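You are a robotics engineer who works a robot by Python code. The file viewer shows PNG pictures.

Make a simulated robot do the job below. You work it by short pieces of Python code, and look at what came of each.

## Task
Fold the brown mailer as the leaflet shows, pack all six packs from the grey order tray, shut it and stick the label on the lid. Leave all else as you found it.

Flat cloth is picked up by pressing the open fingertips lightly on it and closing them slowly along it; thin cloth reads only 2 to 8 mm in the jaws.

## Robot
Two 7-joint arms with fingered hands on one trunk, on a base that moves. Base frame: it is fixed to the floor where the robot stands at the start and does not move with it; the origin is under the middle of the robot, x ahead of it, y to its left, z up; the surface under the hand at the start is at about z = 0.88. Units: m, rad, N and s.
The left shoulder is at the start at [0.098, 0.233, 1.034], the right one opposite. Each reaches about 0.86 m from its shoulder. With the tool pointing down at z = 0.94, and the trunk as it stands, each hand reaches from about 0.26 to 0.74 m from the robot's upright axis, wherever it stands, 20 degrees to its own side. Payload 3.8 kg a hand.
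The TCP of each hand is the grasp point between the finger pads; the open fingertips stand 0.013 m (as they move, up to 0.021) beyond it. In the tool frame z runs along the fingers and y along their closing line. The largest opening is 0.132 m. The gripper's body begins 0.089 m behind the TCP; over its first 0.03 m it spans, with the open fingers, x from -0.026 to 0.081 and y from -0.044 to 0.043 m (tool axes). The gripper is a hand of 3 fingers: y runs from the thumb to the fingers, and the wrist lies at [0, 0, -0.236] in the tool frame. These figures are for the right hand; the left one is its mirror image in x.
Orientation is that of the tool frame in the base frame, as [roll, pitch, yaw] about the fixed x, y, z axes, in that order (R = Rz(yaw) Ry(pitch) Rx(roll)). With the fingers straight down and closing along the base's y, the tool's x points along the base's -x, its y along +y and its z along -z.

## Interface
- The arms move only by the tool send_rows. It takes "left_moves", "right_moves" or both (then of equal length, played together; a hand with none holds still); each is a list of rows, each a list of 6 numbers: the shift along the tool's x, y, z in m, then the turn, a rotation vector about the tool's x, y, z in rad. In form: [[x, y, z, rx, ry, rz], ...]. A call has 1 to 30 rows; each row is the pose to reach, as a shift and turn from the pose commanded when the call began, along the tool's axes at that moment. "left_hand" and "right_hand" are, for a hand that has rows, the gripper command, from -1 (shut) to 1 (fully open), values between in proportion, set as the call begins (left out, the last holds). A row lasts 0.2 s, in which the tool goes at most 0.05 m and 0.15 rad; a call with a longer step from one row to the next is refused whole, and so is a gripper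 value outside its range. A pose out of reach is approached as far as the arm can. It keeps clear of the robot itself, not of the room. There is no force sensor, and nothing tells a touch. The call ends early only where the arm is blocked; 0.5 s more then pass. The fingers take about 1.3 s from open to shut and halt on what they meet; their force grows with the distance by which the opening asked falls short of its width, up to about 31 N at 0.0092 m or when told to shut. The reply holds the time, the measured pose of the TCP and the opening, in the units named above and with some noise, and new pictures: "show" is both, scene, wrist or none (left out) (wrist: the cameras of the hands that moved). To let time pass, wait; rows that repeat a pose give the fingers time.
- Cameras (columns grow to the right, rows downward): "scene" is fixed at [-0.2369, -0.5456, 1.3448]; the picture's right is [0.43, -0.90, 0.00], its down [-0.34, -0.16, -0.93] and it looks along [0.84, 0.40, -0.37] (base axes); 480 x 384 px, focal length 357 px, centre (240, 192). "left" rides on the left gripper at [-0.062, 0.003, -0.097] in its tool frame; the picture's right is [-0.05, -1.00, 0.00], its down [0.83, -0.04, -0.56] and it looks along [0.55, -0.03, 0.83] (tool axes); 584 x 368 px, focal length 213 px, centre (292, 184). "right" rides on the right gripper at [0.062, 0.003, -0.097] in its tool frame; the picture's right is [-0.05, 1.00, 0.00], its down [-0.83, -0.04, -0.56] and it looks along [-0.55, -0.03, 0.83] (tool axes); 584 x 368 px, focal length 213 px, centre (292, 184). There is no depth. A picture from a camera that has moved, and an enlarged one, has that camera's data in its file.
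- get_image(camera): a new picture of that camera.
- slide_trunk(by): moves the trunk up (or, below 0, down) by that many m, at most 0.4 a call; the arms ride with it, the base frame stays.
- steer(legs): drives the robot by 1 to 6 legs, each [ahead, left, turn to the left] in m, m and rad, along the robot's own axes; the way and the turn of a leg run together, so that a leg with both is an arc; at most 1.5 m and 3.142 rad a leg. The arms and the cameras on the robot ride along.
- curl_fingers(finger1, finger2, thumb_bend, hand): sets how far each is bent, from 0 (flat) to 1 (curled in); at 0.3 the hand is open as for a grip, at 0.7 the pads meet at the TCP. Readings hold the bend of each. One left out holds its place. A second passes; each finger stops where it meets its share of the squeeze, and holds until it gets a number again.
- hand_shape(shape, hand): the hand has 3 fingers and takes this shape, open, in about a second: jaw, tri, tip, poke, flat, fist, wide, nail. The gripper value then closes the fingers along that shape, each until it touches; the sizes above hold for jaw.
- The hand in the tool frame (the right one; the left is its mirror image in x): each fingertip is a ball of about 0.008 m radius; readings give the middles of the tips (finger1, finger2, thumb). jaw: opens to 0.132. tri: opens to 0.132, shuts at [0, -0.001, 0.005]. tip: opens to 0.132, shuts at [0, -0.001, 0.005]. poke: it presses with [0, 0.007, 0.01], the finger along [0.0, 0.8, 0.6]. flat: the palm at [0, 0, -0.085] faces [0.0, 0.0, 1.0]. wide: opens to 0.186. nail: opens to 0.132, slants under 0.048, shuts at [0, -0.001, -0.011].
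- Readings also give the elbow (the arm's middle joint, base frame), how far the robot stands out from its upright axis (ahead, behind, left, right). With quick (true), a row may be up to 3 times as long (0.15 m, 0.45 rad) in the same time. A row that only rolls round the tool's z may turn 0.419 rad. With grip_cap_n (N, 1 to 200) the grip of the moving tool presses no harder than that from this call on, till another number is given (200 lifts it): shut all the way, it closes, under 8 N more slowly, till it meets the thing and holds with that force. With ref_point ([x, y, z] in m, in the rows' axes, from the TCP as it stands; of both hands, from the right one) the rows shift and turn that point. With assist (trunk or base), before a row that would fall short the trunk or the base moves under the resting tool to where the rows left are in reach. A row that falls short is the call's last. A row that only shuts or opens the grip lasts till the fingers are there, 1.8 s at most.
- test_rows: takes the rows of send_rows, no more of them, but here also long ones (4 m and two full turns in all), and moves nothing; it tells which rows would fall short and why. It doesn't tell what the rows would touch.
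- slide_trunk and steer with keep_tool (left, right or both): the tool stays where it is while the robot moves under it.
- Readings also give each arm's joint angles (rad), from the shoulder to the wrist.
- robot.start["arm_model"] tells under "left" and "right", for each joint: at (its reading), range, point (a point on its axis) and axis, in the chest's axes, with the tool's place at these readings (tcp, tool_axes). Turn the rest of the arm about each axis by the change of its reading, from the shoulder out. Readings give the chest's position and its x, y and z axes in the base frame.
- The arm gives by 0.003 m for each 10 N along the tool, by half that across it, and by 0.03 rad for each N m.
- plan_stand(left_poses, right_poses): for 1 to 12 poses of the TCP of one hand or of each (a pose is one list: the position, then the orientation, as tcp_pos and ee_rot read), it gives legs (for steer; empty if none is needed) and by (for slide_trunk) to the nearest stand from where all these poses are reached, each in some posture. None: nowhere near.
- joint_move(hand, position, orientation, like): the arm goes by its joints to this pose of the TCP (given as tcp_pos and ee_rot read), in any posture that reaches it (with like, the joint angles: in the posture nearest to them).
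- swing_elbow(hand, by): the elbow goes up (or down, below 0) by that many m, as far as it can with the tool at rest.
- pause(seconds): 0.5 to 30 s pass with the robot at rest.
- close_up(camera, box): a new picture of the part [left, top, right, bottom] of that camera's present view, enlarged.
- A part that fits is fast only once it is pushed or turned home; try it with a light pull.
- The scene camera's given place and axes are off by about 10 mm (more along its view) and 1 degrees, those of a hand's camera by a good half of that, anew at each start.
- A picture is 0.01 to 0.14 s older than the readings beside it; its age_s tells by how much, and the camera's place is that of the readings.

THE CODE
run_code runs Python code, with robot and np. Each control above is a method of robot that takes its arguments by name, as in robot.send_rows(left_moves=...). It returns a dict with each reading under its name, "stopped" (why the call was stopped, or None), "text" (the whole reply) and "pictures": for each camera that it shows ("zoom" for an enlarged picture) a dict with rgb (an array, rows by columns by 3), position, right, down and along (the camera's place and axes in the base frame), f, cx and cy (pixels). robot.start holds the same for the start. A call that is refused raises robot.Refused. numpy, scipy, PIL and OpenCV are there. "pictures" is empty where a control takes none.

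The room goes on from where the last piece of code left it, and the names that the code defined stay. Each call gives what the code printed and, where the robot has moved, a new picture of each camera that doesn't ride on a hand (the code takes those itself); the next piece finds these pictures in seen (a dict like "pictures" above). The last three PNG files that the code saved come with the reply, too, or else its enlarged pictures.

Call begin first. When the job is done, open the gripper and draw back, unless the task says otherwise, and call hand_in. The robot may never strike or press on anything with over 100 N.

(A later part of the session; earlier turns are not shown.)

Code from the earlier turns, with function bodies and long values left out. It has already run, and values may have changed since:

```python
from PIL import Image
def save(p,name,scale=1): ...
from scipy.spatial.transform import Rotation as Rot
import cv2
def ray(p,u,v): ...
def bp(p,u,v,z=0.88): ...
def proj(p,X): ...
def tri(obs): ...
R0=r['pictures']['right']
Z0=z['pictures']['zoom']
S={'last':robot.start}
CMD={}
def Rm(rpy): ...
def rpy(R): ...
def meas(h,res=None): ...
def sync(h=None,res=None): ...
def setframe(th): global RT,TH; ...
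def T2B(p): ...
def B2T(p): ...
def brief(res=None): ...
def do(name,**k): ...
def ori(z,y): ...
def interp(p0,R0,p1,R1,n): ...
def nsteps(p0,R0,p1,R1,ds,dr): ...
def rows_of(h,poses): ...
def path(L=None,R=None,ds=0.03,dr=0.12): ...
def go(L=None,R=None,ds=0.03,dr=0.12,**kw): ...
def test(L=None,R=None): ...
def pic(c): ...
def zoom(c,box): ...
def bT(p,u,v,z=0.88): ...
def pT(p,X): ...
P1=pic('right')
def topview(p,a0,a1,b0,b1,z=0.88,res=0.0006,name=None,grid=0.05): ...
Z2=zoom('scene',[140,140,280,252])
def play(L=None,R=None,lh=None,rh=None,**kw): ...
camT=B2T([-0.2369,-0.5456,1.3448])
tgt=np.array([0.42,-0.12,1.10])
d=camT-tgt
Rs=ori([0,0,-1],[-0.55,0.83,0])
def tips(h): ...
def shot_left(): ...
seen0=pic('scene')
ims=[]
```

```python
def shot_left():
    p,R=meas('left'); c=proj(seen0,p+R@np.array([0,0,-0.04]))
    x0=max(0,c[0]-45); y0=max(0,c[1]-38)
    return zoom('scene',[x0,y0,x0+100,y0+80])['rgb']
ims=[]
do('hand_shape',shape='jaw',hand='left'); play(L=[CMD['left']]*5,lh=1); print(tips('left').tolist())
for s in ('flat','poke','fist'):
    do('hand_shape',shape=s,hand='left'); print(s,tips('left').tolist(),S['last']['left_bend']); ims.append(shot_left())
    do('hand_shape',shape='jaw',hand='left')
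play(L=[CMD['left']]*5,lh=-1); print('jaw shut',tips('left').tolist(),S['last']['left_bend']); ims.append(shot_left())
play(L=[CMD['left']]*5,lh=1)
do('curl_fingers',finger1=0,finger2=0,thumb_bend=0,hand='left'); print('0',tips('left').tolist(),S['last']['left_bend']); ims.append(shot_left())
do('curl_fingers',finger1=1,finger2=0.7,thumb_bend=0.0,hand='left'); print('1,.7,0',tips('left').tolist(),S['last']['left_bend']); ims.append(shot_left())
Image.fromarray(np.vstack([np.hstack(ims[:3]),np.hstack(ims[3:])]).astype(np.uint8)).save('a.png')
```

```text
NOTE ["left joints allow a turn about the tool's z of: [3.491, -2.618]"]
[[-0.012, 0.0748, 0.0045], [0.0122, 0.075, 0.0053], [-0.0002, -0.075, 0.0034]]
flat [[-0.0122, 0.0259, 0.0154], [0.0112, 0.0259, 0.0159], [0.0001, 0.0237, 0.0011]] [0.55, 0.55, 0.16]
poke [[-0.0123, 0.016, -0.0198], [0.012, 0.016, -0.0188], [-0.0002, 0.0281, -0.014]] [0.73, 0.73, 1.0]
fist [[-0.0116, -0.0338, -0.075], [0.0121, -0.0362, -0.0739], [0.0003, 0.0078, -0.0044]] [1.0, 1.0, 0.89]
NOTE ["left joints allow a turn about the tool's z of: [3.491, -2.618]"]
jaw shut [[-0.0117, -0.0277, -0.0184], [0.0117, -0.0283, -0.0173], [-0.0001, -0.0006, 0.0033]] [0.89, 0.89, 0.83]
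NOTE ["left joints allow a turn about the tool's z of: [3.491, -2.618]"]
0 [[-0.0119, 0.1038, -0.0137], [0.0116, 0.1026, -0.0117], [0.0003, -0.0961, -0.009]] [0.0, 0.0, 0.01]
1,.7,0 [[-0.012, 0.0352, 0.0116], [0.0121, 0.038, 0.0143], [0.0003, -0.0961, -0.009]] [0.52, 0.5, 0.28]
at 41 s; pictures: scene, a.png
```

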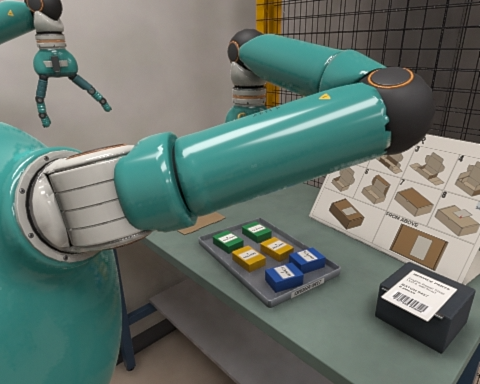

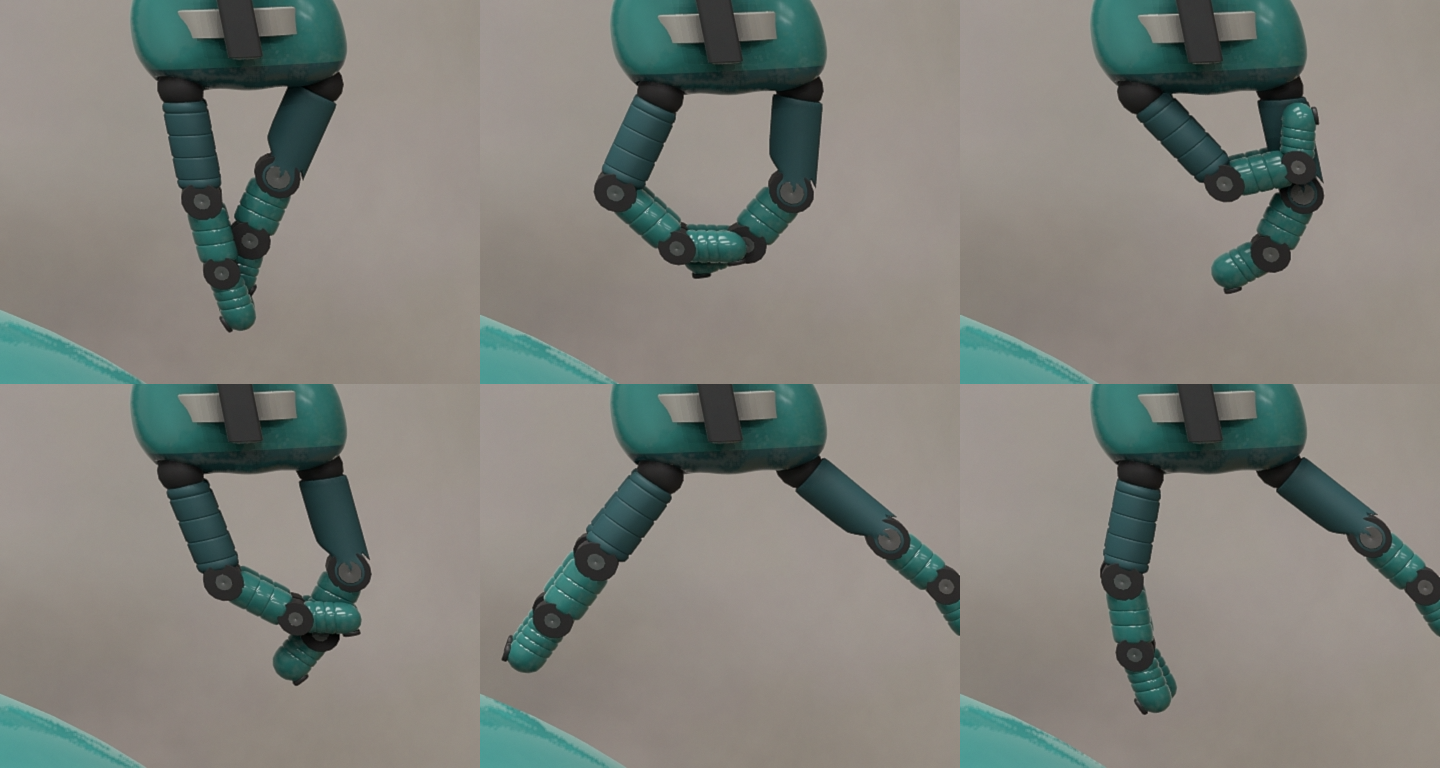

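```python
ims=[]
for f,t in ((0.4,0.0),(0.5,0.2),(0.6,0.4),(0.7,0.0),(0.8,0.0),(0.9,0.0)):
    do('curl_fingers',finger1=f,finger2=f,thumb_bend=t,hand='left'); do('pause',seconds=1.0)
    print(f,t,tips('left').tolist(),S['last']['left_bend']); ims.append(shot_left())
Image.fromarray(np.vstack([np.hstack(ims[:3]),np.hstack(ims[3:])]).astype(np.uint8)).save('a.png')
ims=[]
do('curl_fingers',finger1=0,finger2=0,thumb_bend=0,hand='left'); do('pause',seconds=2.0)
for t in (0.5,0.6,0.7,0.8,0.9,1.0):
    do('curl_fingers',thumb_bend=t,hand='left'); do('pause',seconds=1.0)
    print(t,tips('left').tolist(),S['last']['left_bend']); ims.append(shot_left())
Image.fromarray(np.vstack([np.hstack(ims[:3]),np.hstack(ims[3:])]).astype(np.uint8)).save('b.png')
```

```text
0.4 0.0 [[-0.0123, 0.0567, 0.0059], [0.012, 0.057, 0.0048], [0.0, -0.0957, -0.0098]] [0.4, 0.4, 0.3]
0.5 0.2 [[-0.0123, 0.0413, 0.0047], [0.0119, 0.0404, 0.0045], [0.0001, -0.0867, -0.0013]] [0.5, 0.5, 0.2]
0.6 0.4 [[-0.0119, 0.0256, 0.0048], [0.0124, 0.0243, 0.0049], [0.0005, -0.0586, 0.0043]] [0.6, 0.6, 0.42]
0.7 0.0 [[-0.0118, 0.008, 0.0045], [0.0125, 0.0084, 0.0054], [-0.0006, -0.099, -0.0111]] [0.7, 0.7, 0.28]
0.8 0.0 [[-0.0118, -0.0085, -0.0086], [0.012, -0.0082, -0.0079], [0.0007, -0.0958, -0.009]] [0.8, 0.8, 0.0]
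0.9 0.0 [[-0.0113, -0.0175, -0.0262], [0.0112, -0.0182, -0.0249], [0.0007, -0.0958, -0.009]] [0.9, 0.9, 0.0]
0.5 [[-0.0121, 0.1033, -0.0142], [0.0122, 0.1024, -0.0124], [0.0, -0.0728, 0.0048]] [0.0, 0.01, 0.18]
0.6 [[-0.0121, 0.1033, -0.0142], [0.0122, 0.1024, -0.0124], [0.0001, -0.0489, 0.0097]] [0.0, 0.01, 0.3]
0.7 [[-0.0121, 0.1033, -0.0142], [0.0122, 0.1024, -0.0124], [0.0004, -0.006, 0.0004]] [0.0, 0.01, 0.71]
0.8 [[-0.0121, 0.1033, -0.0142], [0.0122, 0.1024, -0.0124], [-0.0004, 0.0086, -0.006]] [0.0, 0.01, 0.82]
0.9 [[-0.0121, 0.1033, -0.0142], [0.0122, 0.1024, -0.0124], [0.0006, 0.02, -0.0194]] [0.0, 0.01, 0.9]
1.0 [[-0.0121, 0.1033, -0.0142], [0.0122, 0.1024, -0.0124], [0.0, 0.0277, -0.0351]] [0.0, 0.01, 0.98]
at 69 s; pictures: scene, a.png, b.png
```

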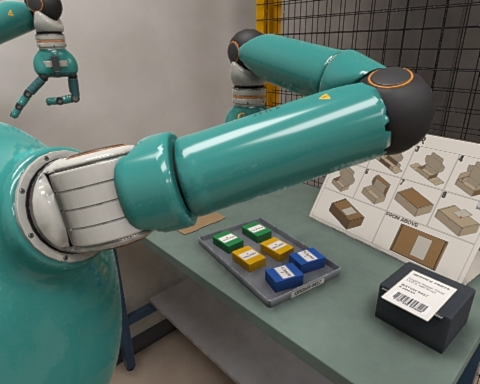

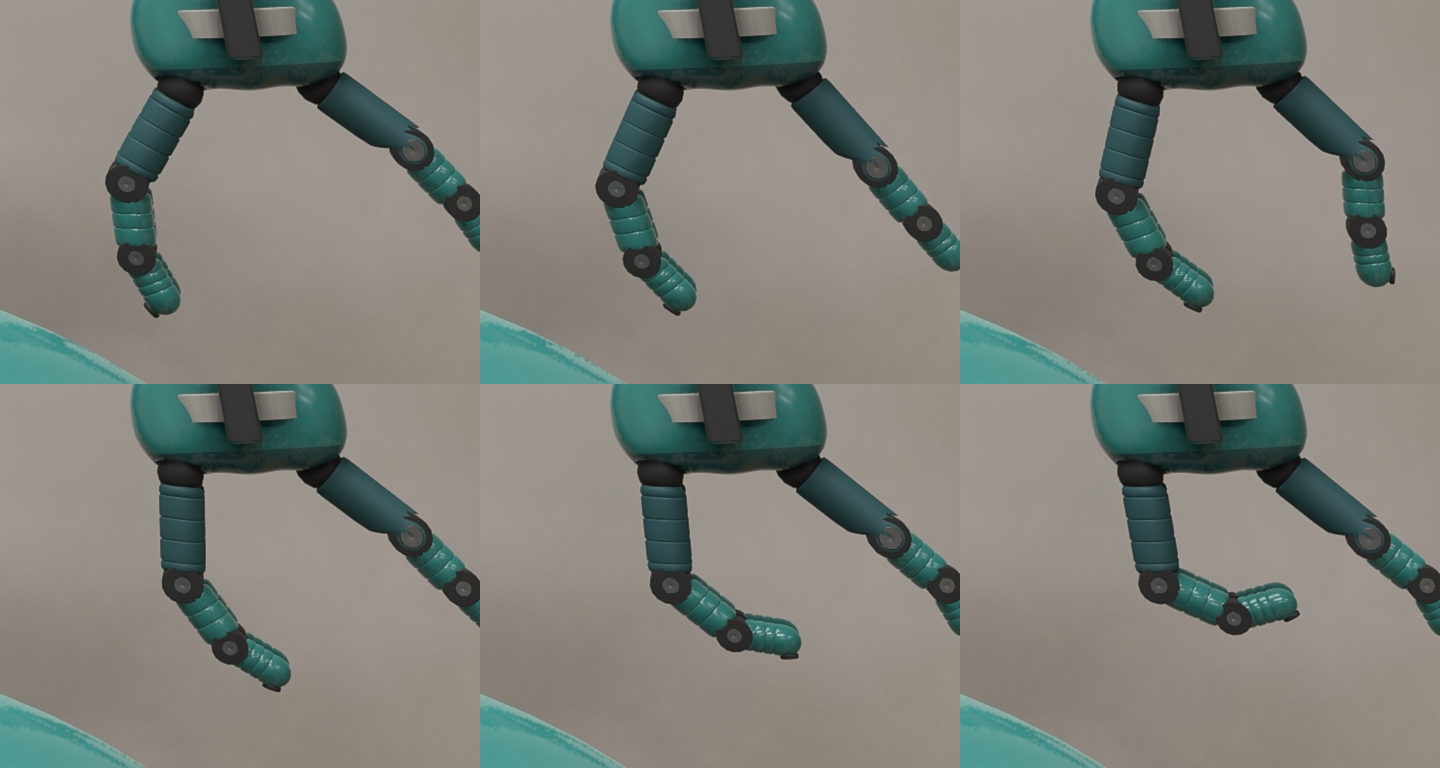

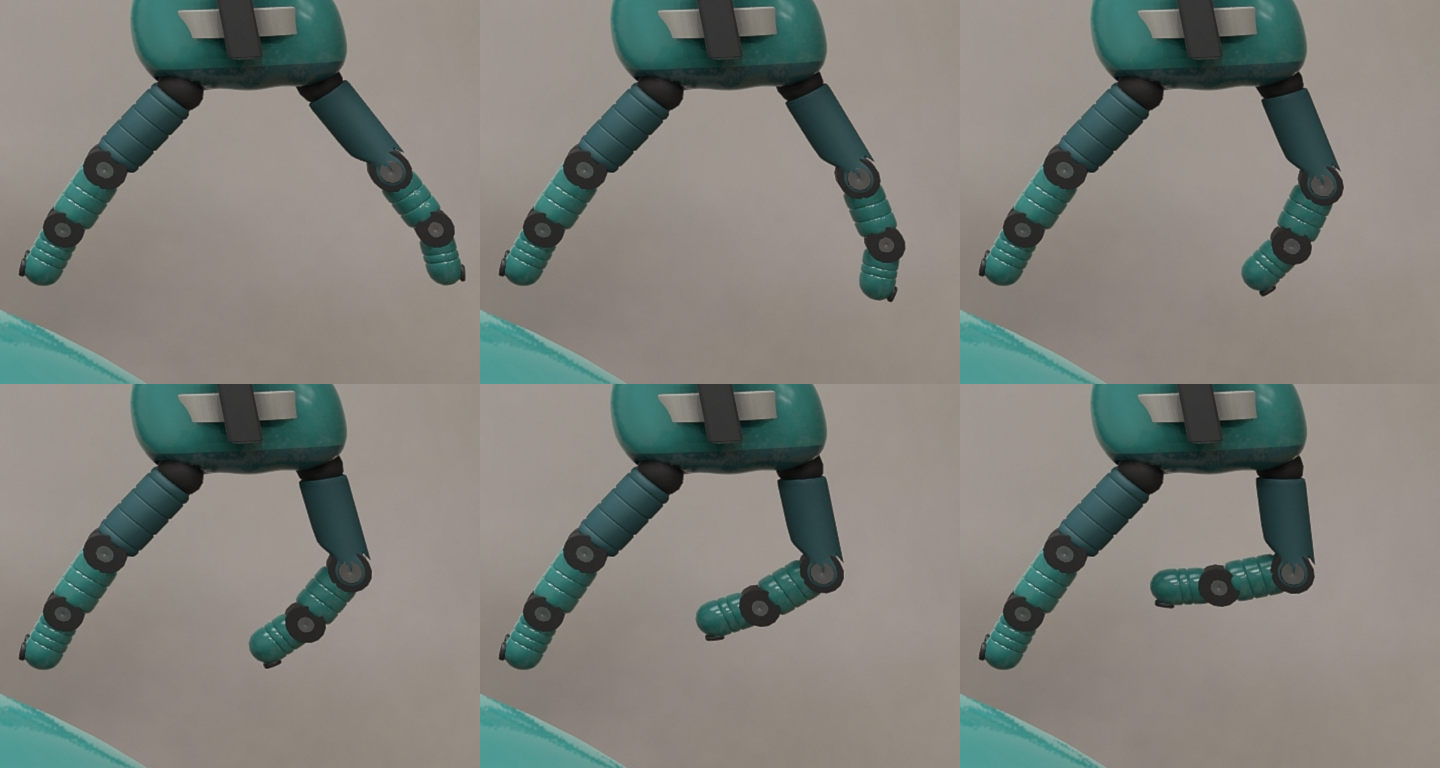

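```python
do('curl_fingers',finger1=0.3,finger2=0.3,thumb_bend=0.3,hand='left')
do('hand_shape',shape='jaw',hand='left'); do('hand_shape',shape='jaw',hand='right')
play(L=[CMD['left']]*3,R=[CMD['right']]*3,lh=1,rh=1)
AM=robot.start['arm_model']
def chest(res=None):
    res=res or S['last']; return np.array(res['chest position']),np.array(res['chest axes']).T
def fk(h,q,ch=None):
    m=AM[h]; cp,cR=ch or chest()
    Rr=np.eye(3);t=np.zeros(3);pts=[]
    for i in range(7):
        ax=np.array(m['axis'][i]);ax/=np.linalg.norm(ax);pt=np.array(m['point'][i])
        pts.append(cp+cR@(Rr@pt+t))
        Ri=Rot.from_rotvec(ax*(q[i]-m['at'][i])).as_matrix()
        t=t+Rr@(pt-Ri@pt);Rr=Rr@Ri
    return cp+cR@(Rr@np.array(m['tcp'])+t),cR@Rr@np.array(m['tool_axes']).T,np.array(pts)
for h in ('left','right'):
    p,Rr,pts=fk(h,S['last'][h+'_joint angles']); print(p-meas(h)[0],Rot.from_matrix(Rr.T@meas(h)[1]).magnitude(),pts[3]-S['last'][h+'_elbow']); print(pts)
    print(np.linalg.norm(pts[3]-pts[1]),np.linalg.norm(pts[5]-pts[3]))
print(S['last']['text'])
```

```text
NOTE ["left joints allow a turn about the tool's z of: [3.491, -2.618]", "right joints allow a turn about the tool's z of: [3.665, -2.269]"]
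[0.0007 0.0003 0.002 ] 0.0033250594330922765 [ 0.0031 -0.0004  0.0025]
[[0.0072 0.1741 1.1776]
 [0.0299 0.2349 1.2008]
 [0.0788 0.3113 1.2346]
 [0.2111 0.4713 1.3279]
 [0.2683 0.4032 1.373 ]
 [0.3458 0.2275 1.4367]
 [0.3459 0.2272 1.3817]]
0.32377976966197775 0.29910363190212447
[-0.0001  0.0011  0.0002] 0.0015046729776443156 [ 0.0018 -0.0019  0.0019]
[[ 0.0072 -0.1737  1.1776]
 [ 0.0303 -0.2363  1.1949]
 [ 0.0736 -0.32    1.2169]
 [ 0.198  -0.5005  1.2782]
 [ 0.2647 -0.4314  1.3054]
 [ 0.3564 -0.2544  1.3401]
 [ 0.3564 -0.2542  1.285 ]]
0.323822403765371 0.2991199582393902
t: 72.8
left_tcp_pos: [0.3454, 0.2262, 1.1984]
left_ee_rot: [-3.139, 0.001, -2.216]
left_width: 0.1315
left_shape: jaw
left_bend: [0.3, 0.3, 0.3]
left_fingertips: [[-0.0118, 0.0739, 0.0048], [0.0122, 0.0743, 0.006], [-0.0009, -0.0751, 0.0038]]
left_joint angles: [1.93, 1.372, -1.059, 1.963, -1.005, 1.887, 0.511]
left_elbow: [0.208, 0.4717, 1.3254]
right_tcp_pos: [0.3565, -0.2548, 1.1035]
right_ee_rot: [3.14, 0.0, -2.903]
right_width: 0.1317
right_shape: jaw
right_bend: [0.3, 0.3, 0.28]
right_fingertips: [[0.0123, 0.0737, 0.0052], [-0.0117, 0.0743, 0.0053], [0.0003, -0.0762, 0.0034]]
right_joint angles: [1.625, 1.449, -1.004, 2.112, 1.955, -1.74, -0.717]
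right_elbow: [0.1962, -0.4986, 1.2763]
left joints allow a turn about the tool's z of: [3.491, -2.618]
right joints allow a turn about the tool's z of: [3.665, -2.269]
trunk travel left (down, up): [-0.475, 0.007]
robot x, y, heading: [0.0024, 0.0033, 0.006]
stands out: [0.42, 0.28, 0.537, 0.566]
chest position: [-0.0126, 0.0002, 1.1805]
chest axes: [[0.9891, 0.0, -0.147], [0.0, 1.0, 0.0], [0.147, 0.0, 0.9891]]
at 73 s; pictures: scene
```

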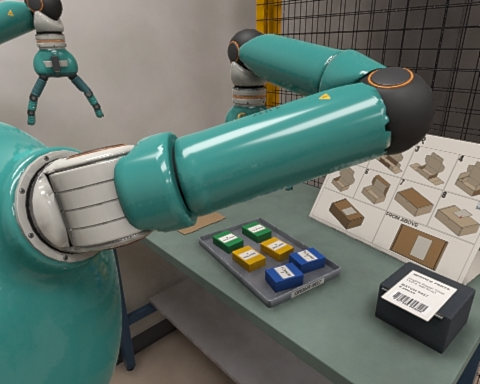

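```python
import re
_p2=play
QUIET=('t:','left_','right_','trunk travel','robot x','stands out','chest ','left joints allow','right joints allow')
def play(L=None,R=None,lh=None,rh=None,tol=0.02,**kw):
    n=max(len(L or []),len(R or []))
    if L: L=list(L)+[L[-1]]*(n-len(L))
    if R: R=list(R)+[R[-1]]*(n-len(R))
    for i in range(0,n,30):
        k=dict(kw)
        if L:
            k['left_moves']=rows_of('left',L[i:i+30])
            if lh is not None:k['left_hand']=lh
        if R:
            k['right_moves']=rows_of('right',R[i:i+30])
            if rh is not None:k['right_hand']=rh
        res=do('send_rows',**k)
        extra=[ln for ln in res['text'].split('\n') if not ln.startswith(QUIET)]
        if extra: print('NOTE',extra)
        bad=bool(res.get('stopped')) or any('short' in e for e in extra)
        for h,P in (('left',L),('right',R)):
            if P:
                CMD[h]=P[min(i+30,n)-1]
                p,Rr=meas(h); e=np.linalg.norm(p-CMD[h][0]); er=Rot.from_matrix(Rr.T@CMD[h][1]).magnitude()
                if e>0.004 or er>0.03: print('dev',h,B2T(p-CMD[h][0]),round(er,3))
                if e>tol or er>0.15: bad=True
        eb=B2T(res['left_elbow'])[1]
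        if eb>0.60: print('WARN left elbow b',eb)
        if bad:
            if L: sync('left')
            if R: sync('right')
            print('resynced'); return False
    return True
def yaw(deg): return [np.cos(np.radians(deg)),np.sin(np.radians(deg)),0]
DN=[0,0,-1]
sync()
go(L=[([0.36,0.30,1.18],ori(DN,yaw(215))),([0.43,0.27,1.14],ori(DN,yaw(270)))],R=[([0.42,-0.08,1.12],ori(DN,yaw(105))),([0.42,-0.03,1.12],ori(DN,yaw(90)))],ds=0.04)
brief(); print(S['last']['stands out'])
```

```text
l T [0.4319 0.2699 1.1401] z [-0. -0. -1.] y [-0. -1.  0.] w 0.1315 elb [0.18  0.42  1.336] q [2.056, 0.862, -1.457, 1.379, -1.15, 1.674, 2.183]
r T [ 0.4184 -0.03    1.1183] z [ 0. -0. -1.] y [-0.01  1.   -0.  ] w 0.1317 elb [ 0.4   -0.32   1.291] q [1.785, 1.164, -1.089, 1.969, 1.941, -1.763, 0.026]
[0.55, 0.28, 0.406, 0.5]
at 76 s; pictures: scene
```

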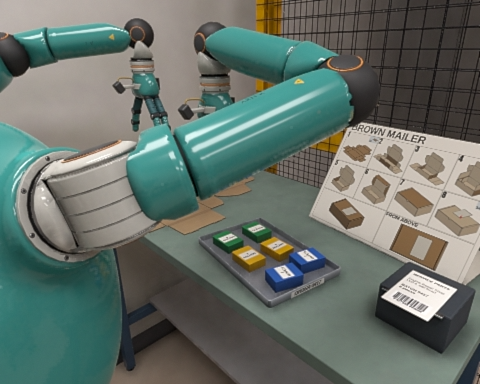

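```python
d=T2B([0.04,0.12,0])
res=do('steer',legs=[[float(d[0]),float(d[1]),0.0]]); sync(); brief(); print(res['robot x, y, heading'],res['stands out'])
def up(p,name,scale=2):
    im=np.asarray(p['rgb']).astype(np.uint8)
    if p['down'][2]>0 or B2T(p['down'])[0]>0.3: im=im[::-1,::-1]
    Image.fromarray(im).resize((int(im.shape[1]*scale),int(im.shape[0]*scale)),Image.LANCZOS).save(name)
PL=pic('left');PR=pic('right')
a=topview(PL,0.3,0.95,0.05,0.72,res=0.001);b=topview(PR,0.3,0.95,0.05,0.72,res=0.001)
Image.fromarray(np.hstack([a,b])).save('a.png')
```

```text
l T [0.4717 0.3897 1.141 ] z [-0. -0. -1.] y [-0.01 -1.    0.  ] w 0.1315 elb [0.218 0.54  1.335] q [2.056, 0.864, -1.456, 1.382, -1.15, 1.674, 2.182]
r T [0.4583 0.0911 1.1184] z [ 0. -0. -1.] y [-0.01  1.   -0.  ] w 0.1317 elb [ 0.443 -0.199  1.288] q [1.785, 1.166, -1.087, 1.969, 1.941, -1.763, 0.024]
[0.0761, 0.0985, 0.003] [0.548, 0.28, 0.406, 0.5]
at 79 s; pictures: scene, a.png
```

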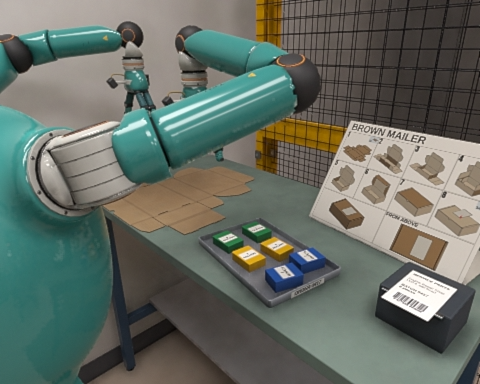

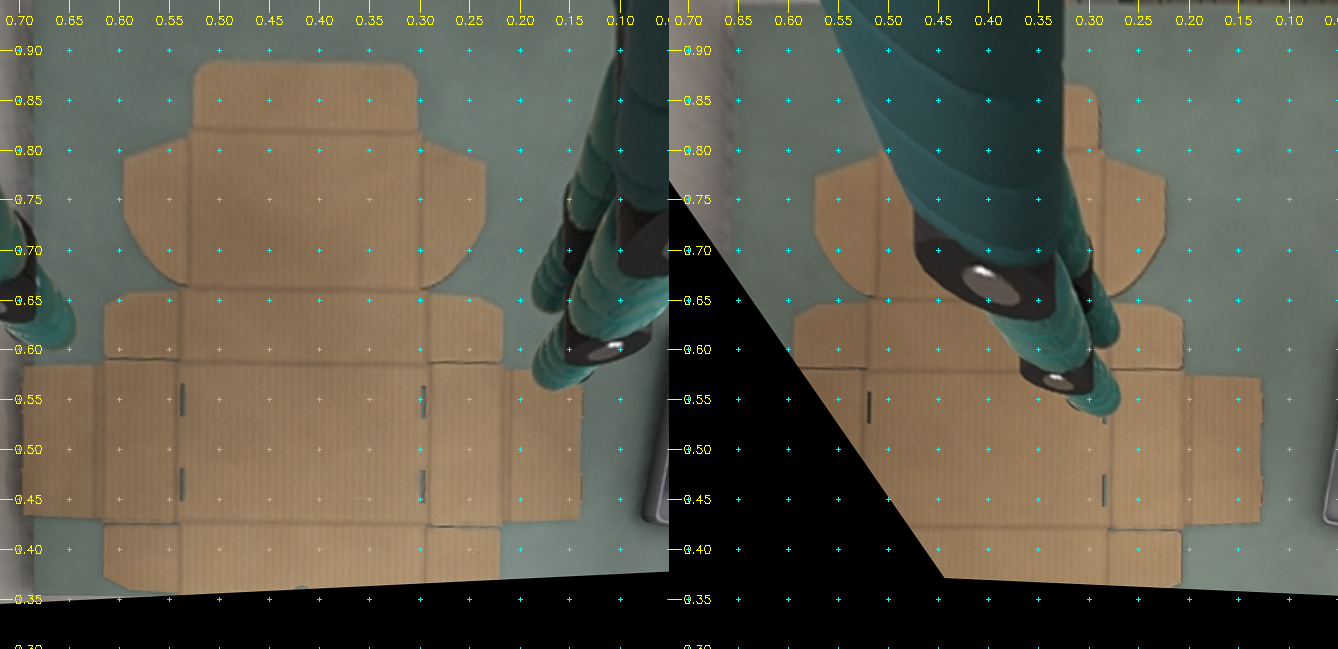

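```python
VL=[PL];VR=[P1,R0]
do('hand_shape',shape='wide',hand='left');do('hand_shape',shape='wide',hand='right')
go(R=([0.42,-0.03,1.12],None),ds=0.045)
for p,zz,yy in (([0.45,0.38,1.02],[0,0,-1],270),([0.46,0.36,1.08],[-0.15,0,-1],225),([0.50,0.30,1.08],[0.0,0.0,-1],300),([0.42,0.36,1.10],[0.25,0,-1],270),([0.52,0.33,1.05],[-0.1,0,-1],255)):
    go(L=(p,ori(zz,yaw(yy))),ds=0.045); do('pause',seconds=0.5); VL.append(pic('left')); print(B2T(S['last']['left_elbow']))
go(L=([0.36,0.46,1.16],ori([0,0.2,-1],yaw(250))),ds=0.045)
brief()
```

```text
[0.2163 0.5646 1.2871]
[0.2467 0.5231 1.2961]
[0.2603 0.4808 1.324 ]
[0.1616 0.585  1.3404]
[0.2789 0.47   1.2839]
l T [0.3604 0.462  1.1613] z [-0.    0.19 -0.98] y [-0.34 -0.92 -0.18] w 0.1857 elb [0.124 0.598 1.359] q [2.149, 1.201, -1.484, 1.845, -1.185, 1.768, 1.95]
r T [ 0.4209 -0.0267  1.1204] z [ 0. -0. -1.] y [-0.01  1.   -0.  ] w 0.1857 elb [ 0.364 -0.312  1.294] q [1.674, 1.59, -0.962, 2.251, 2.077, -1.747, -0.105]
at 94 s; pictures: scene
```

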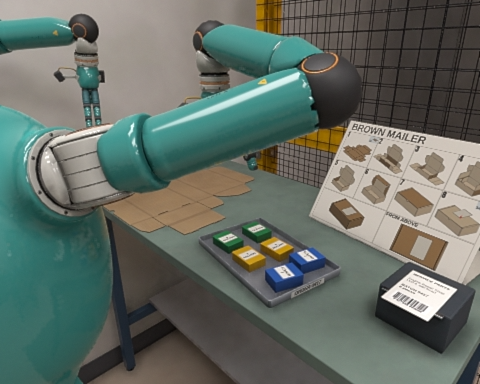

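```python
for p,zz,yy in (([0.46,0.22,1.04],[0,0.1,-1],100),([0.48,0.27,1.03],[0,0.25,-1],130),([0.52,0.27,1.06],[0.0,0.2,-1],110),([0.45,0.17,1.08],[0.0,0.1,-1],140)):
    go(R=(p,ori(zz,yaw(yy))),ds=0.045); do('pause',seconds=0.5); VR.append(pic('right'))
go(R=([0.45,0.12,1.10],ori(DN,yaw(100))),ds=0.045)
ims=[topview(p,0.3,0.95,0.05,0.72,res=0.002,grid=0) for p in VL+VR]
Image.fromarray(np.vstack([np.hstack(ims[:6]),np.hstack(ims[6:12])])).save('a.png')
```

```text
at 103 s; pictures: scene
```

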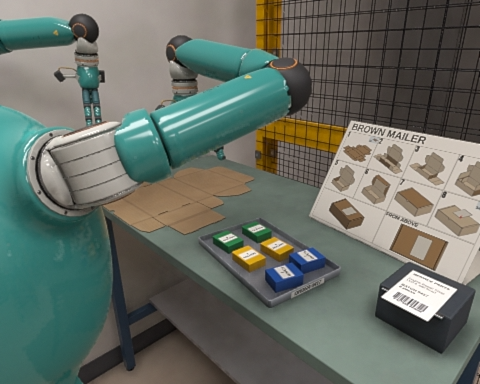

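View /workdir/runs/start0/a.png

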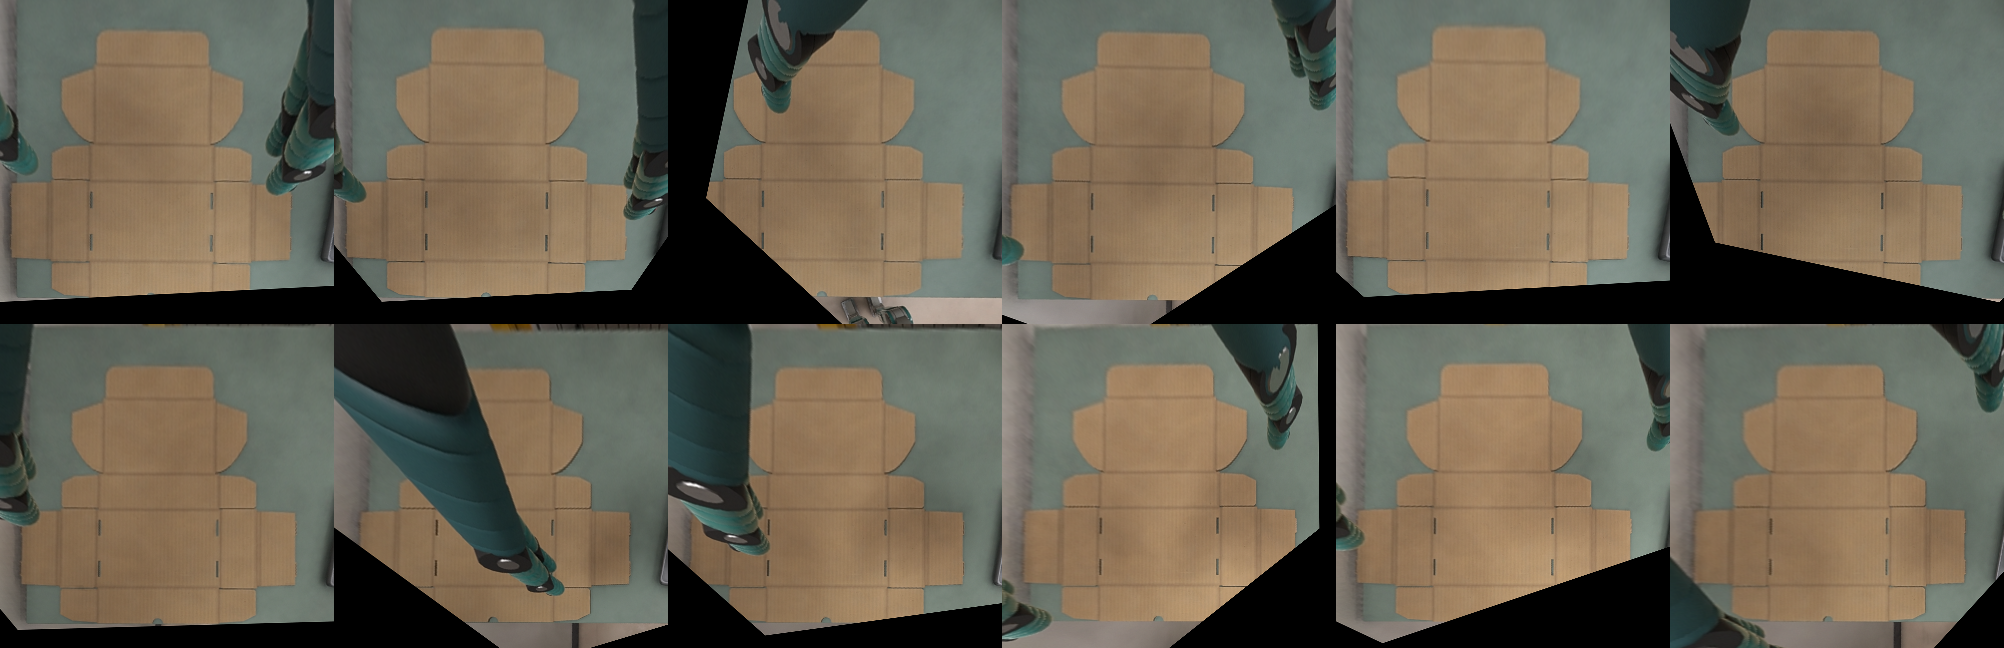

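```python
from scipy.optimize import least_squares
FE=np.array([(0.543,0.520),(0.460,0.521),(0.543,0.285),(0.460,0.285),(0.582,0.525),(0.421,0.527),(0.581,0.279),(0.421,0.279),(0.572,0.13),(0.428,0.13),(0.58,0.207),(0.42,0.208),(0.58,0.596),(0.42,0.598),(0.652,0.515),(0.652,0.285),(0.793,0.51),(0.795,0.29),(0.772,0.226),(0.772,0.575),(0.86,0.5),(0.86,0.3),(0.64,0.215),(0.64,0.59)])
def feat(p,a,b,h,z=0.88,res=0.0005):
    im=topview(p,a-h,a+h+1e-6,b-h,b+h+1e-6,z=z,res=res,grid=0).astype(np.float32)
    return cv2.GaussianBlur(im[...,0],(0,0),1.5),im
def match(ref,p,z=0.88,sr=0.03,init=None):
    out=[]
    for i,(a,b) in enumerate(FE):
        t,_=feat(ref,a,b,0.022); s,sc=feat(p,a,b,0.022+sr,z=z)
        m=cv2.matchTemplate(s,t,cv2.TM_CCOEFF_NORMED); _,mx,_,(x,y)=cv2.minMaxLoc(m)
        c=(m.shape[0]-1)/2
        X=[a-(y-c)*0.0005,b-(x-c)*0.0005,z]; uv=pT(p,X)
        if mx>0.85 and 5<uv[0]<p['rgb'].shape[1]-5 and 5<uv[1]<p['rgb'].shape[0]-5: out.append((i,uv))
    return out
SC=zoom('scene',[95,150,265,240])
views=[(0,p) for p in VL]+[(1,p) for p in VR]+[(2,SC),(2,Z0),(2,Z2)]
OBS=[match(P1,p) for c,p in views]; print([len(o) for o in OBS])
def corr(p,x):
    Rc=np.stack([p['right'],p['down'],p['along']],1); q=dict(p)
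    q['position']=np.array(p['position'])+Rc@x[3:6]
    Rn=Rc@Rot.from_rotvec(x[:3]).as_matrix(); q['right'],q['down'],q['along']=Rn[:,0],Rn[:,1],Rn[:,2]
    q['f']=p['f']*(1+x[6])
    return q
def resid(x):
    z=x[0];C=x[1:22].reshape(3,7);F=x[22:].reshape(-1,2);r=[]
    for (c,p),ob in zip(views,OBS):
        if not ob: continue
        q=corr(p,C[c]); X=np.c_[F[[i for i,_ in ob]],np.full(len(ob),z)]
        r.append(((pT(q,X)-np.array([uv for _,uv in ob]))*(213/p['f'] if c<2 else 400/p['f'])/0.5).ravel())
    r.append((C/np.array([[0.01]*3+[0.005]*3+[0.005]]*2+[[0.017]*3+[0.012]*3+[0.005]])).ravel())
    r.append(((F-FE)/0.05).ravel())
    return np.concatenate(r)
sol=least_squares(resid,np.r_[0.88,np.zeros(21),FE.ravel()],loss='soft_l1')
x=sol.x; print('z',x[0]); print(x[1:22].reshape(3,7)); print(np.median(np.abs(sol.fun)),np.percentile(np.abs(sol.fun),90))
cov=np.linalg.inv(sol.jac.T@sol.jac); print(np.sqrt(np.diag(cov))[:22])
print(np.c_[FE,x[22:].reshape(-1,2)])
```

```text
[23, 23, 18, 22, 24, 21, 24, 13, 19, 22, 21, 24, 8, 7, 8]
z 0.8895737873866119
[[ 0.0071  0.0002 -0.0036 -0.0065  0.0024 -0.0085  0.008 ]
 [-0.0129 -0.0007  0.0032  0.005   0.0016 -0.0116  0.0018]
 [-0.0038 -0.0203  0.0046 -0.0106 -0.0102  0.0038  0.0005]]
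0.30605682835131115 1.190489658856295
[0.0007 0.0012 0.0013 0.001  0.0006 0.0006 0.0011 0.0029 0.001  0.0012 0.0009 0.0005 0.0006 0.0009 0.0025 0.0044 0.0039 0.0029 0.0042 0.0047 0.006
 0.0047]
[[0.543  0.52   0.5453 0.5265]
 [0.46   0.521  0.4613 0.5268]
 [0.543  0.285  0.5445 0.2892]
 [0.46   0.285  0.4605 0.2895]
 [0.582  0.525  0.5847 0.5318]
 [0.421  0.527  0.4218 0.5327]
 [0.581  0.279  0.5827 0.2831]
 [0.421  0.279  0.4212 0.2836]
 [0.572  0.13   0.5731 0.1332]
 [0.428  0.13   0.4275 0.1344]
 [0.58   0.207  0.5814 0.2108]
 [0.42   0.208  0.42   0.2126]
 [0.58   0.596  0.5828 0.6036]
 [0.42   0.598  0.4211 0.6044]
 [0.652  0.515  0.6561 0.5224]
 [0.652  0.285  0.6549 0.2889]
 [0.793  0.51   0.8011 0.518 ]
 [0.795  0.29   0.8017 0.294 ]
 [0.772  0.226  0.7779 0.2297]
 [0.772  0.575  0.7799 0.5842]
 [0.86   0.5    0.87   0.5082]
 [0.86   0.3    0.8689 0.3045]
 [0.64   0.215  0.6425 0.2189]
 [0.64   0.59   0.6439 0.5977]]
at 103 s; pictures: 143_zoom.png
```

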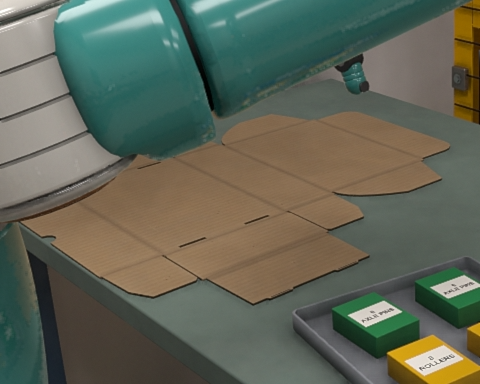

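```python
do('hand_shape',shape='jaw',hand='left');do('hand_shape',shape='jaw',hand='right')
go(L=([0.47,0.40,1.05],ori(DN,yaw(270))),ds=0.04,lh=-0.7)
go(L=([0.51,0.40,0.925],None),ds=0.03)
def tipsT(h,res=None):
    res=res or S['last']; p,Rr=meas(h,res); return (p+np.array(res[h+'_fingertips'])@Rr.T)@RT
brief(); print(tips('left'))
t0=tips('left')[:,2].mean()
for zc in np.arange(0.912,0.885,-0.002):
    go(L=([0.51,0.40,zc],None),ds=0.01)
    p,_=meas('left'); tz=tips('left')[:,2]
    print(round(zc,4),round(p[2],4),tz,tipsT('left')[:,2])
    if (p[2]-zc)+(t0-tz.mean())>0.004: break
```

```text
l T [0.5105 0.3997 0.9271] z [-0. -0. -1.] y [-0. -1.  0.] w 0.0195 elb [0.257 0.537 1.235] q [1.77, 0.724, -1.625, 1.34, -1.342, 1.306, 2.157]
r T [0.4497 0.1195 1.1001] z [ 0.  0. -1.] y [-0.17  0.98  0.  ] w 0.1319 elb [ 0.452 -0.175  1.277] q [1.785, 1.087, -1.114, 1.974, 1.908, -1.723, -0.075]
[[-0.0119  0.0176  0.0048]
 [ 0.0114  0.0178  0.0048]
 [-0.0001 -0.0192  0.0035]]
0.912 0.9145 [0.0048 0.0048 0.0035] [0.9098 0.9097 0.9109]
0.91 0.9112 [0.0048 0.0048 0.0035] [0.9065 0.9064 0.9077]
0.908 0.9087 [0.0048 0.0048 0.0035] [0.904  0.9039 0.9052]
0.906 0.9072 [0.0048 0.0048 0.0035] [0.9025 0.9024 0.9037]
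0.904 0.9057 [0.0048 0.0048 0.0035] [0.901  0.9009 0.9022]
0.902 0.9025 [0.0048 0.0048 0.0035] [0.8978 0.8977 0.899 ]
0.9 0.8995 [0.0048 0.0048 0.0035] [0.8948 0.8947 0.896 ]
0.898 0.8986 [0.0048 0.0048 0.0035] [0.8939 0.8938 0.8951]
0.896 0.8987 [0.0048 0.0048 0.0035] [0.894  0.8939 0.8952]
dev left [0.0001 0.001  0.0045] 0.002
0.894 0.8985 [0.0048 0.0048 0.0035] [0.8937 0.8937 0.895 ]
at 113 s; pictures: scene
```

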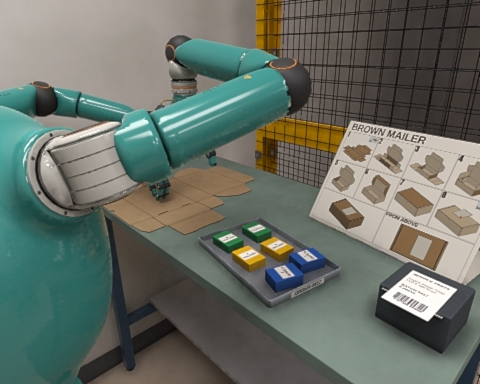

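```python
go(L=([0.51,0.40,0.905],None),ds=0.01)
nv=len(views)
def resid(x,zp=0.884,zs=0.001):
    z=x[0];C=x[1:22].reshape(3,7);N=x[22:22+6*nv].reshape(nv,6);F=x[22+6*nv:].reshape(-1,2);r=[[(z-zp)/zs]]
    for k,((c,p),ob) in enumerate(zip(views,OBS)):
        q=corr(p,C[c]+(np.r_[N[k],0] if c<2 else 0)); X=np.c_[F[[i for i,_ in ob]],np.full(len(ob),z)]
        r.append(((pT(q,X)-np.array([uv for _,uv in ob]))*(213/p['f'] if c<2 else 400/p['f'])/0.3).ravel())
    r.append((C/np.array([[0.01]*3+[0.005]*3+[0.005]]*2+[[0.017]*3+[0.012]*3+[0.005]])).ravel())
    r.append((N/np.array([0.002]*3+[0.0006]*3)).ravel())
    r.append(((F-FE)/0.05).ravel())
    return np.concatenate(r)
for zs in (0.05,0.001):
    sol=least_squares(lambda x:resid(x,0.884,zs),np.r_[0.884,np.zeros(21+6*nv),FE.ravel()],loss='soft_l1',x_scale=0.002,max_nfev=60)
    x=sol.x; print('z',x[0],sol.cost); print(x[1:22].reshape(3,7)); print(np.median(np.abs(sol.fun)),np.percentile(np.abs(sol.fun),90))
CAL=dict(zip(('left','right','scene'),x[1:22].reshape(3,7)))
print(x[22+6*nv:].reshape(-1,2)[:12])
```

```text
z 0.885495080995825 116.15038067001873
[[ 0.0095  0.0012 -0.0039 -0.0062  0.0013 -0.0031  0.0034]
 [-0.0105 -0.0006  0.0023  0.005   0.0006 -0.0073  0.    ]
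 [-0.0047 -0.0224  0.0048 -0.0085 -0.0076  0.0073  0.0007]]
0.2065412555374227 0.7014761923198298
z 0.8842362563824521 116.32543280535403
[[ 0.0095  0.0012 -0.0039 -0.006   0.0006 -0.0023  0.0033]
 [-0.0105 -0.0006  0.0023  0.005  -0.0002 -0.0064 -0.    ]
 [-0.0048 -0.0224  0.0048 -0.0084 -0.0066  0.0072  0.0007]]
0.20534820584676589 0.6984136588039666
[[0.5456 0.5272]
 [0.4616 0.5277]
 [0.545  0.29  ]
 [0.4609 0.2902]
 [0.585  0.5326]
 [0.4221 0.5336]
 [0.5832 0.2839]
 [0.4218 0.2843]
 [0.5737 0.1339]
 [0.4284 0.1348]
 [0.5819 0.2116]
 [0.4208 0.2132]]
at 114 s; pictures: scene
```

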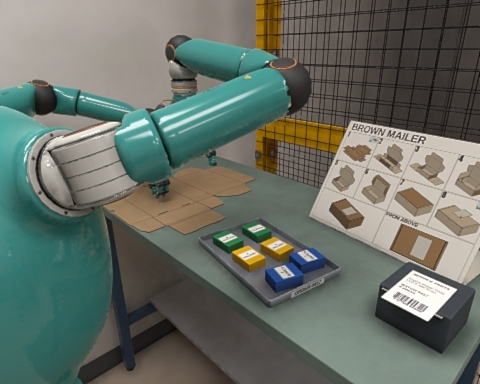

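```python
def pic(c): return corr(robot.get_image(camera=c)['pictures'][c],CAL[c])
def zoom(c,box): return corr(robot.close_up(camera=c,box=[int(x) for x in box])['pictures']['zoom'],CAL[c])
ZB=0.884; ZT=0.881
ims=[topview(corr(p,CAL[c]),0.33,0.90,0.10,0.72,z=ZB,res=0.0005,grid=0).astype(np.float32) for c,p in [('left',VL[1]),('left',VL[4]),('left',VL[3]),('right',VR[0]),('right',VR[5]),('right',VR[4]),('right',VR[3])]]
st=np.stack(ims); st[st.sum(-1)==0]=np.nan
med=np.nan_to_num(np.nanmedian(st,0)).astype(np.uint8)
def prof(axis,lo,hi):
    g=med[...,0].astype(float)
    if axis=='a':
        v=g[:,int((0.72-hi)/0.0005):int((0.72-lo)/0.0005)].mean(1); c=0.90-(np.arange(len(v))+.5)*0.0005
    else:
        v=g[int((0.90-hi)/0.0005):int((0.90-lo)/0.0005)].mean(0); c=0.72-(np.arange(len(v))+.5)*0.0005
    from scipy.signal import find_peaks
    pk,_=find_peaks(-v,prominence=4); d=np.abs(np.gradient(v)); ed,_=find_peaks(d,height=3,distance=8)
    print(axis,lo,hi,'dark',c[pk].round(4),'edges',c[ed].round(4))
prof('a',0.32,0.36);prof('a',0.46,0.50);prof('b',0.49,0.52);prof('b',0.38,0.41);prof('b',0.60,0.63);prof('b',0.73,0.76);prof('b',0.82,0.85);prof('a',0.15,0.19);prof('a',0.235,0.27);prof('b',0.45,0.47)
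Image.fromarray(med).save('a.png')
```

```text
code22:7: RuntimeWarning: All-NaN slice encountered
  med=np.nan_to_num(np.nanmedian(st,0)).astype(np.uint8)
a 0.32 0.36 dark [0.8068 0.6538 0.5818 0.4238 0.3498] edges [0.8738 0.3508]
a 0.46 0.5 dark [0.8072 0.6538 0.5818 0.5228 0.5048 0.4248 0.3513] edges [0.3523]
b 0.49 0.52 dark [0.6882 0.6132 0.5337 0.4588 0.4358 0.4052 0.3742 0.3372 0.3137 0.3057 0.2837 0.2317 0.2118 0.2047 0.1812 0.1737 0.1587 0.1512 0.1317] edges [0.6858 0.1337]
b 0.38 0.41 dark [0.6758 0.6128 0.5297 0.5207 0.5052 0.4687 0.4612 0.4538 0.4378 0.4147 0.4077 0.3922 0.3542 0.3467 0.3392 0.3318 0.3238 0.3162 0.3087 0.2872 0.2342
 0.2198 0.2118] edges [0.6062 0.2882 0.2132]
b 0.6 0.63 dark [0.6748 0.5758 0.5302 0.2977 0.2862 0.2682 0.2457 0.2232 0.2092] edges [0.6048 0.2122]
b 0.73 0.76 dark [0.6738 0.5207 0.2932 0.2272] edges [0.5852 0.2302]
b 0.82 0.85 dark [0.6732 0.4458 0.3467 0.2952 0.1337] edges [0.5162 0.2987]
a 0.15 0.19 dark [0.5792 0.4248 0.3658 0.3518] edges [0.5762 0.4278 0.3523]
a 0.235 0.27 dark [0.6632 0.5828 0.5578 0.4208 0.3742 0.3498] edges [0.6487 0.5818 0.4202 0.3548 0.3503]
b 0.45 0.47 dark [0.6888 0.6148 0.6068 0.5672 0.5297 0.4818 0.4662 0.4588 0.4508 0.4432 0.4282 0.4052 0.3972 0.3902 0.3522 0.3442 0.3292 0.3212 0.3132 0.3057 0.2982
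 0.2912 0.2842 0.2618 0.2537 0.2467 0.2312 0.2237 0.2112 0.2047 0.1507 0.1427 0.1322] edges [0.6868 0.5307 0.5262 0.2932 0.2887 0.2827 0.2122 0.1332]
at 114 s; pictures: a.png
```

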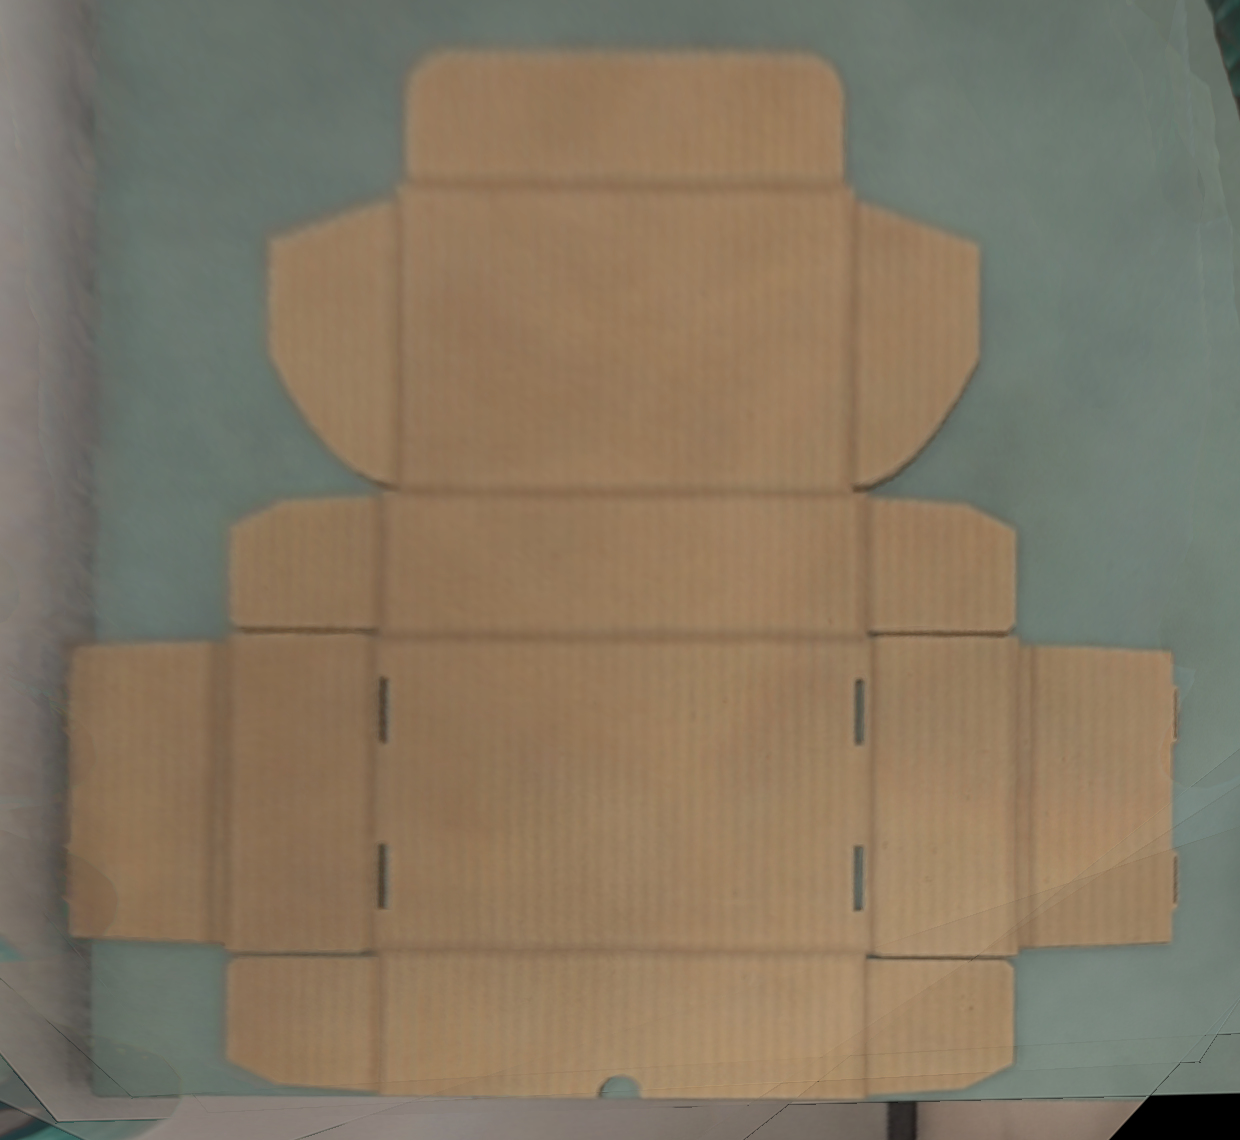

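```python
go(L=([0.555,0.42,0.92],None),ds=0.03,lh=0.1)
go(L=([0.555,0.42,0.8955],None),ds=0.008)
print(meas('left')[0][2])
go(L=([0.515,0.42,0.8955],None),ds=0.008)
brief()
p=pic('left'); a=topview(p,0.28,0.70,0.15,0.70,z=ZB,res=0.0008,name='a.png')
```

```text
0.8966
l T [0.5159 0.4212 0.8966] z [ 0. -0. -1.] y [-0. -1.  0.] w 0.0732 elb [0.252 0.54  1.213] q [1.707, 0.721, -1.632, 1.283, -1.37, 1.269, 2.096]
r T [0.449  0.12   1.0999] z [ 0.  0. -1.] y [-0.17  0.98  0.  ] w 0.1319 elb [ 0.452 -0.175  1.277] q [1.785, 1.087, -1.114, 1.974, 1.908, -1.723, -0.077]
at 117 s; pictures: scene, a.png
```

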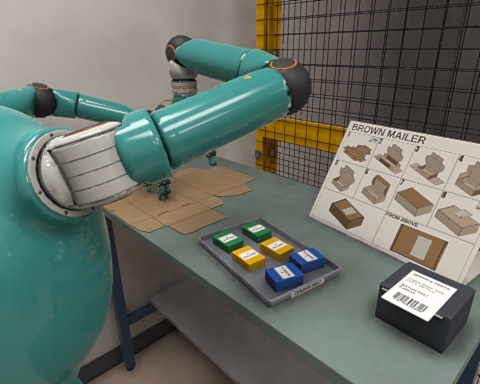

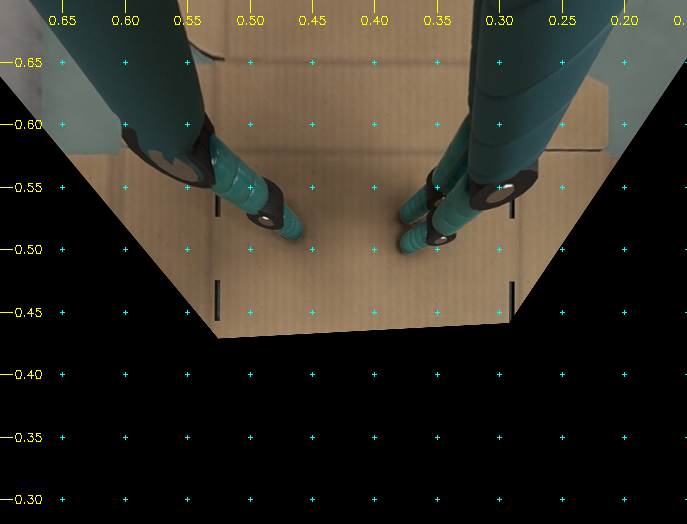

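```python
go(L=([0.555,0.41,0.92],None),ds=0.03,lh=1)
play(L=[CMD['left']]*3)
go(L=([0.555,0.41,0.894],None),ds=0.008)
print(meas('left')[0][2],tips('left'))
go(L=([0.518,0.41,0.894],None),ds=0.006)
brief()
p=pic('left'); a=topview(p,0.28,0.70,0.15,0.70,z=ZB,res=0.0008,name='a.png')
```

```text
0.8949 [[-0.012   0.0744  0.0053]
 [ 0.0115  0.074   0.0048]
 [ 0.0003 -0.0758  0.005 ]]
l T [0.5177 0.412  0.895 ] z [ 0. -0. -1.] y [-0.01 -1.    0.  ] w 0.1317 elb [0.262 0.536 1.209] q [1.709, 0.696, -1.628, 1.274, -1.375, 1.272, 2.112]
r T [0.4493 0.1198 1.0999] z [ 0.  0. -1.] y [-0.17  0.98  0.  ] w 0.1319 elb [ 0.452 -0.175  1.277] q [1.785, 1.087, -1.114, 1.974, 1.908, -1.723, -0.075]
at 122 s; pictures: scene, a.png
```

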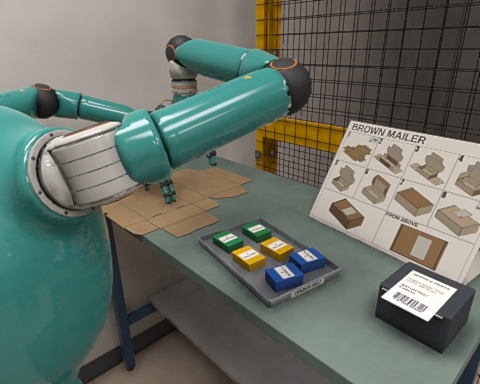

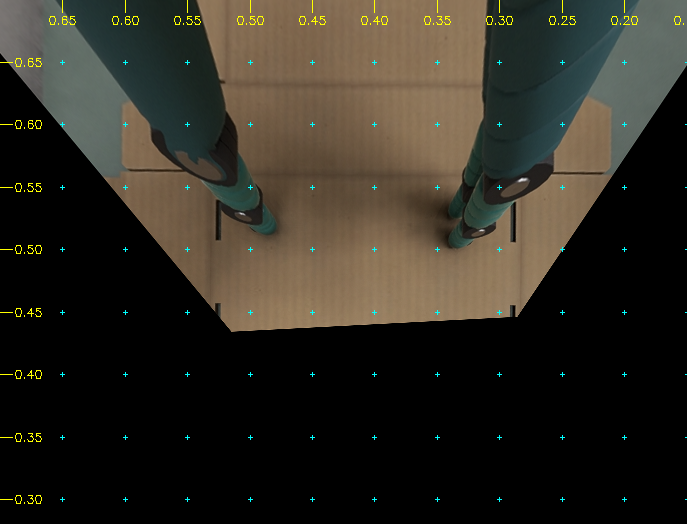

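```python
ZB=0.883; ZT=0.880
go(L=([0.518,0.41,0.8925],None),ds=0.008)
print(meas('left')[0][2],tips('left'))
go(L=([0.496,0.41,0.8925],None),ds=0.004)
brief()
p=pic('left'); a=topview(p,0.38,0.66,0.15,0.70,z=ZB,res=0.0008,name='a.png')
```

```text
0.8947 [[-0.012   0.0744  0.0053]
 [ 0.0115  0.074   0.0048]
 [ 0.     -0.0754  0.0038]]
l T [0.4966 0.4117 0.8944] z [ 0. -0. -1.] y [-0.01 -1.    0.  ] w 0.1309 elb [0.247 0.551 1.22 ] q [1.716, 0.75, -1.662, 1.386, -1.379, 1.236, 2.164]
r T [0.4491 0.12   1.0998] z [ 0.  0. -1.] y [-0.17  0.98  0.  ] w 0.1319 elb [ 0.452 -0.175  1.281] q [1.778, 1.084, -1.117, 1.97, 1.906, -1.719, -0.079]
at 124 s; pictures: scene, a.png
```

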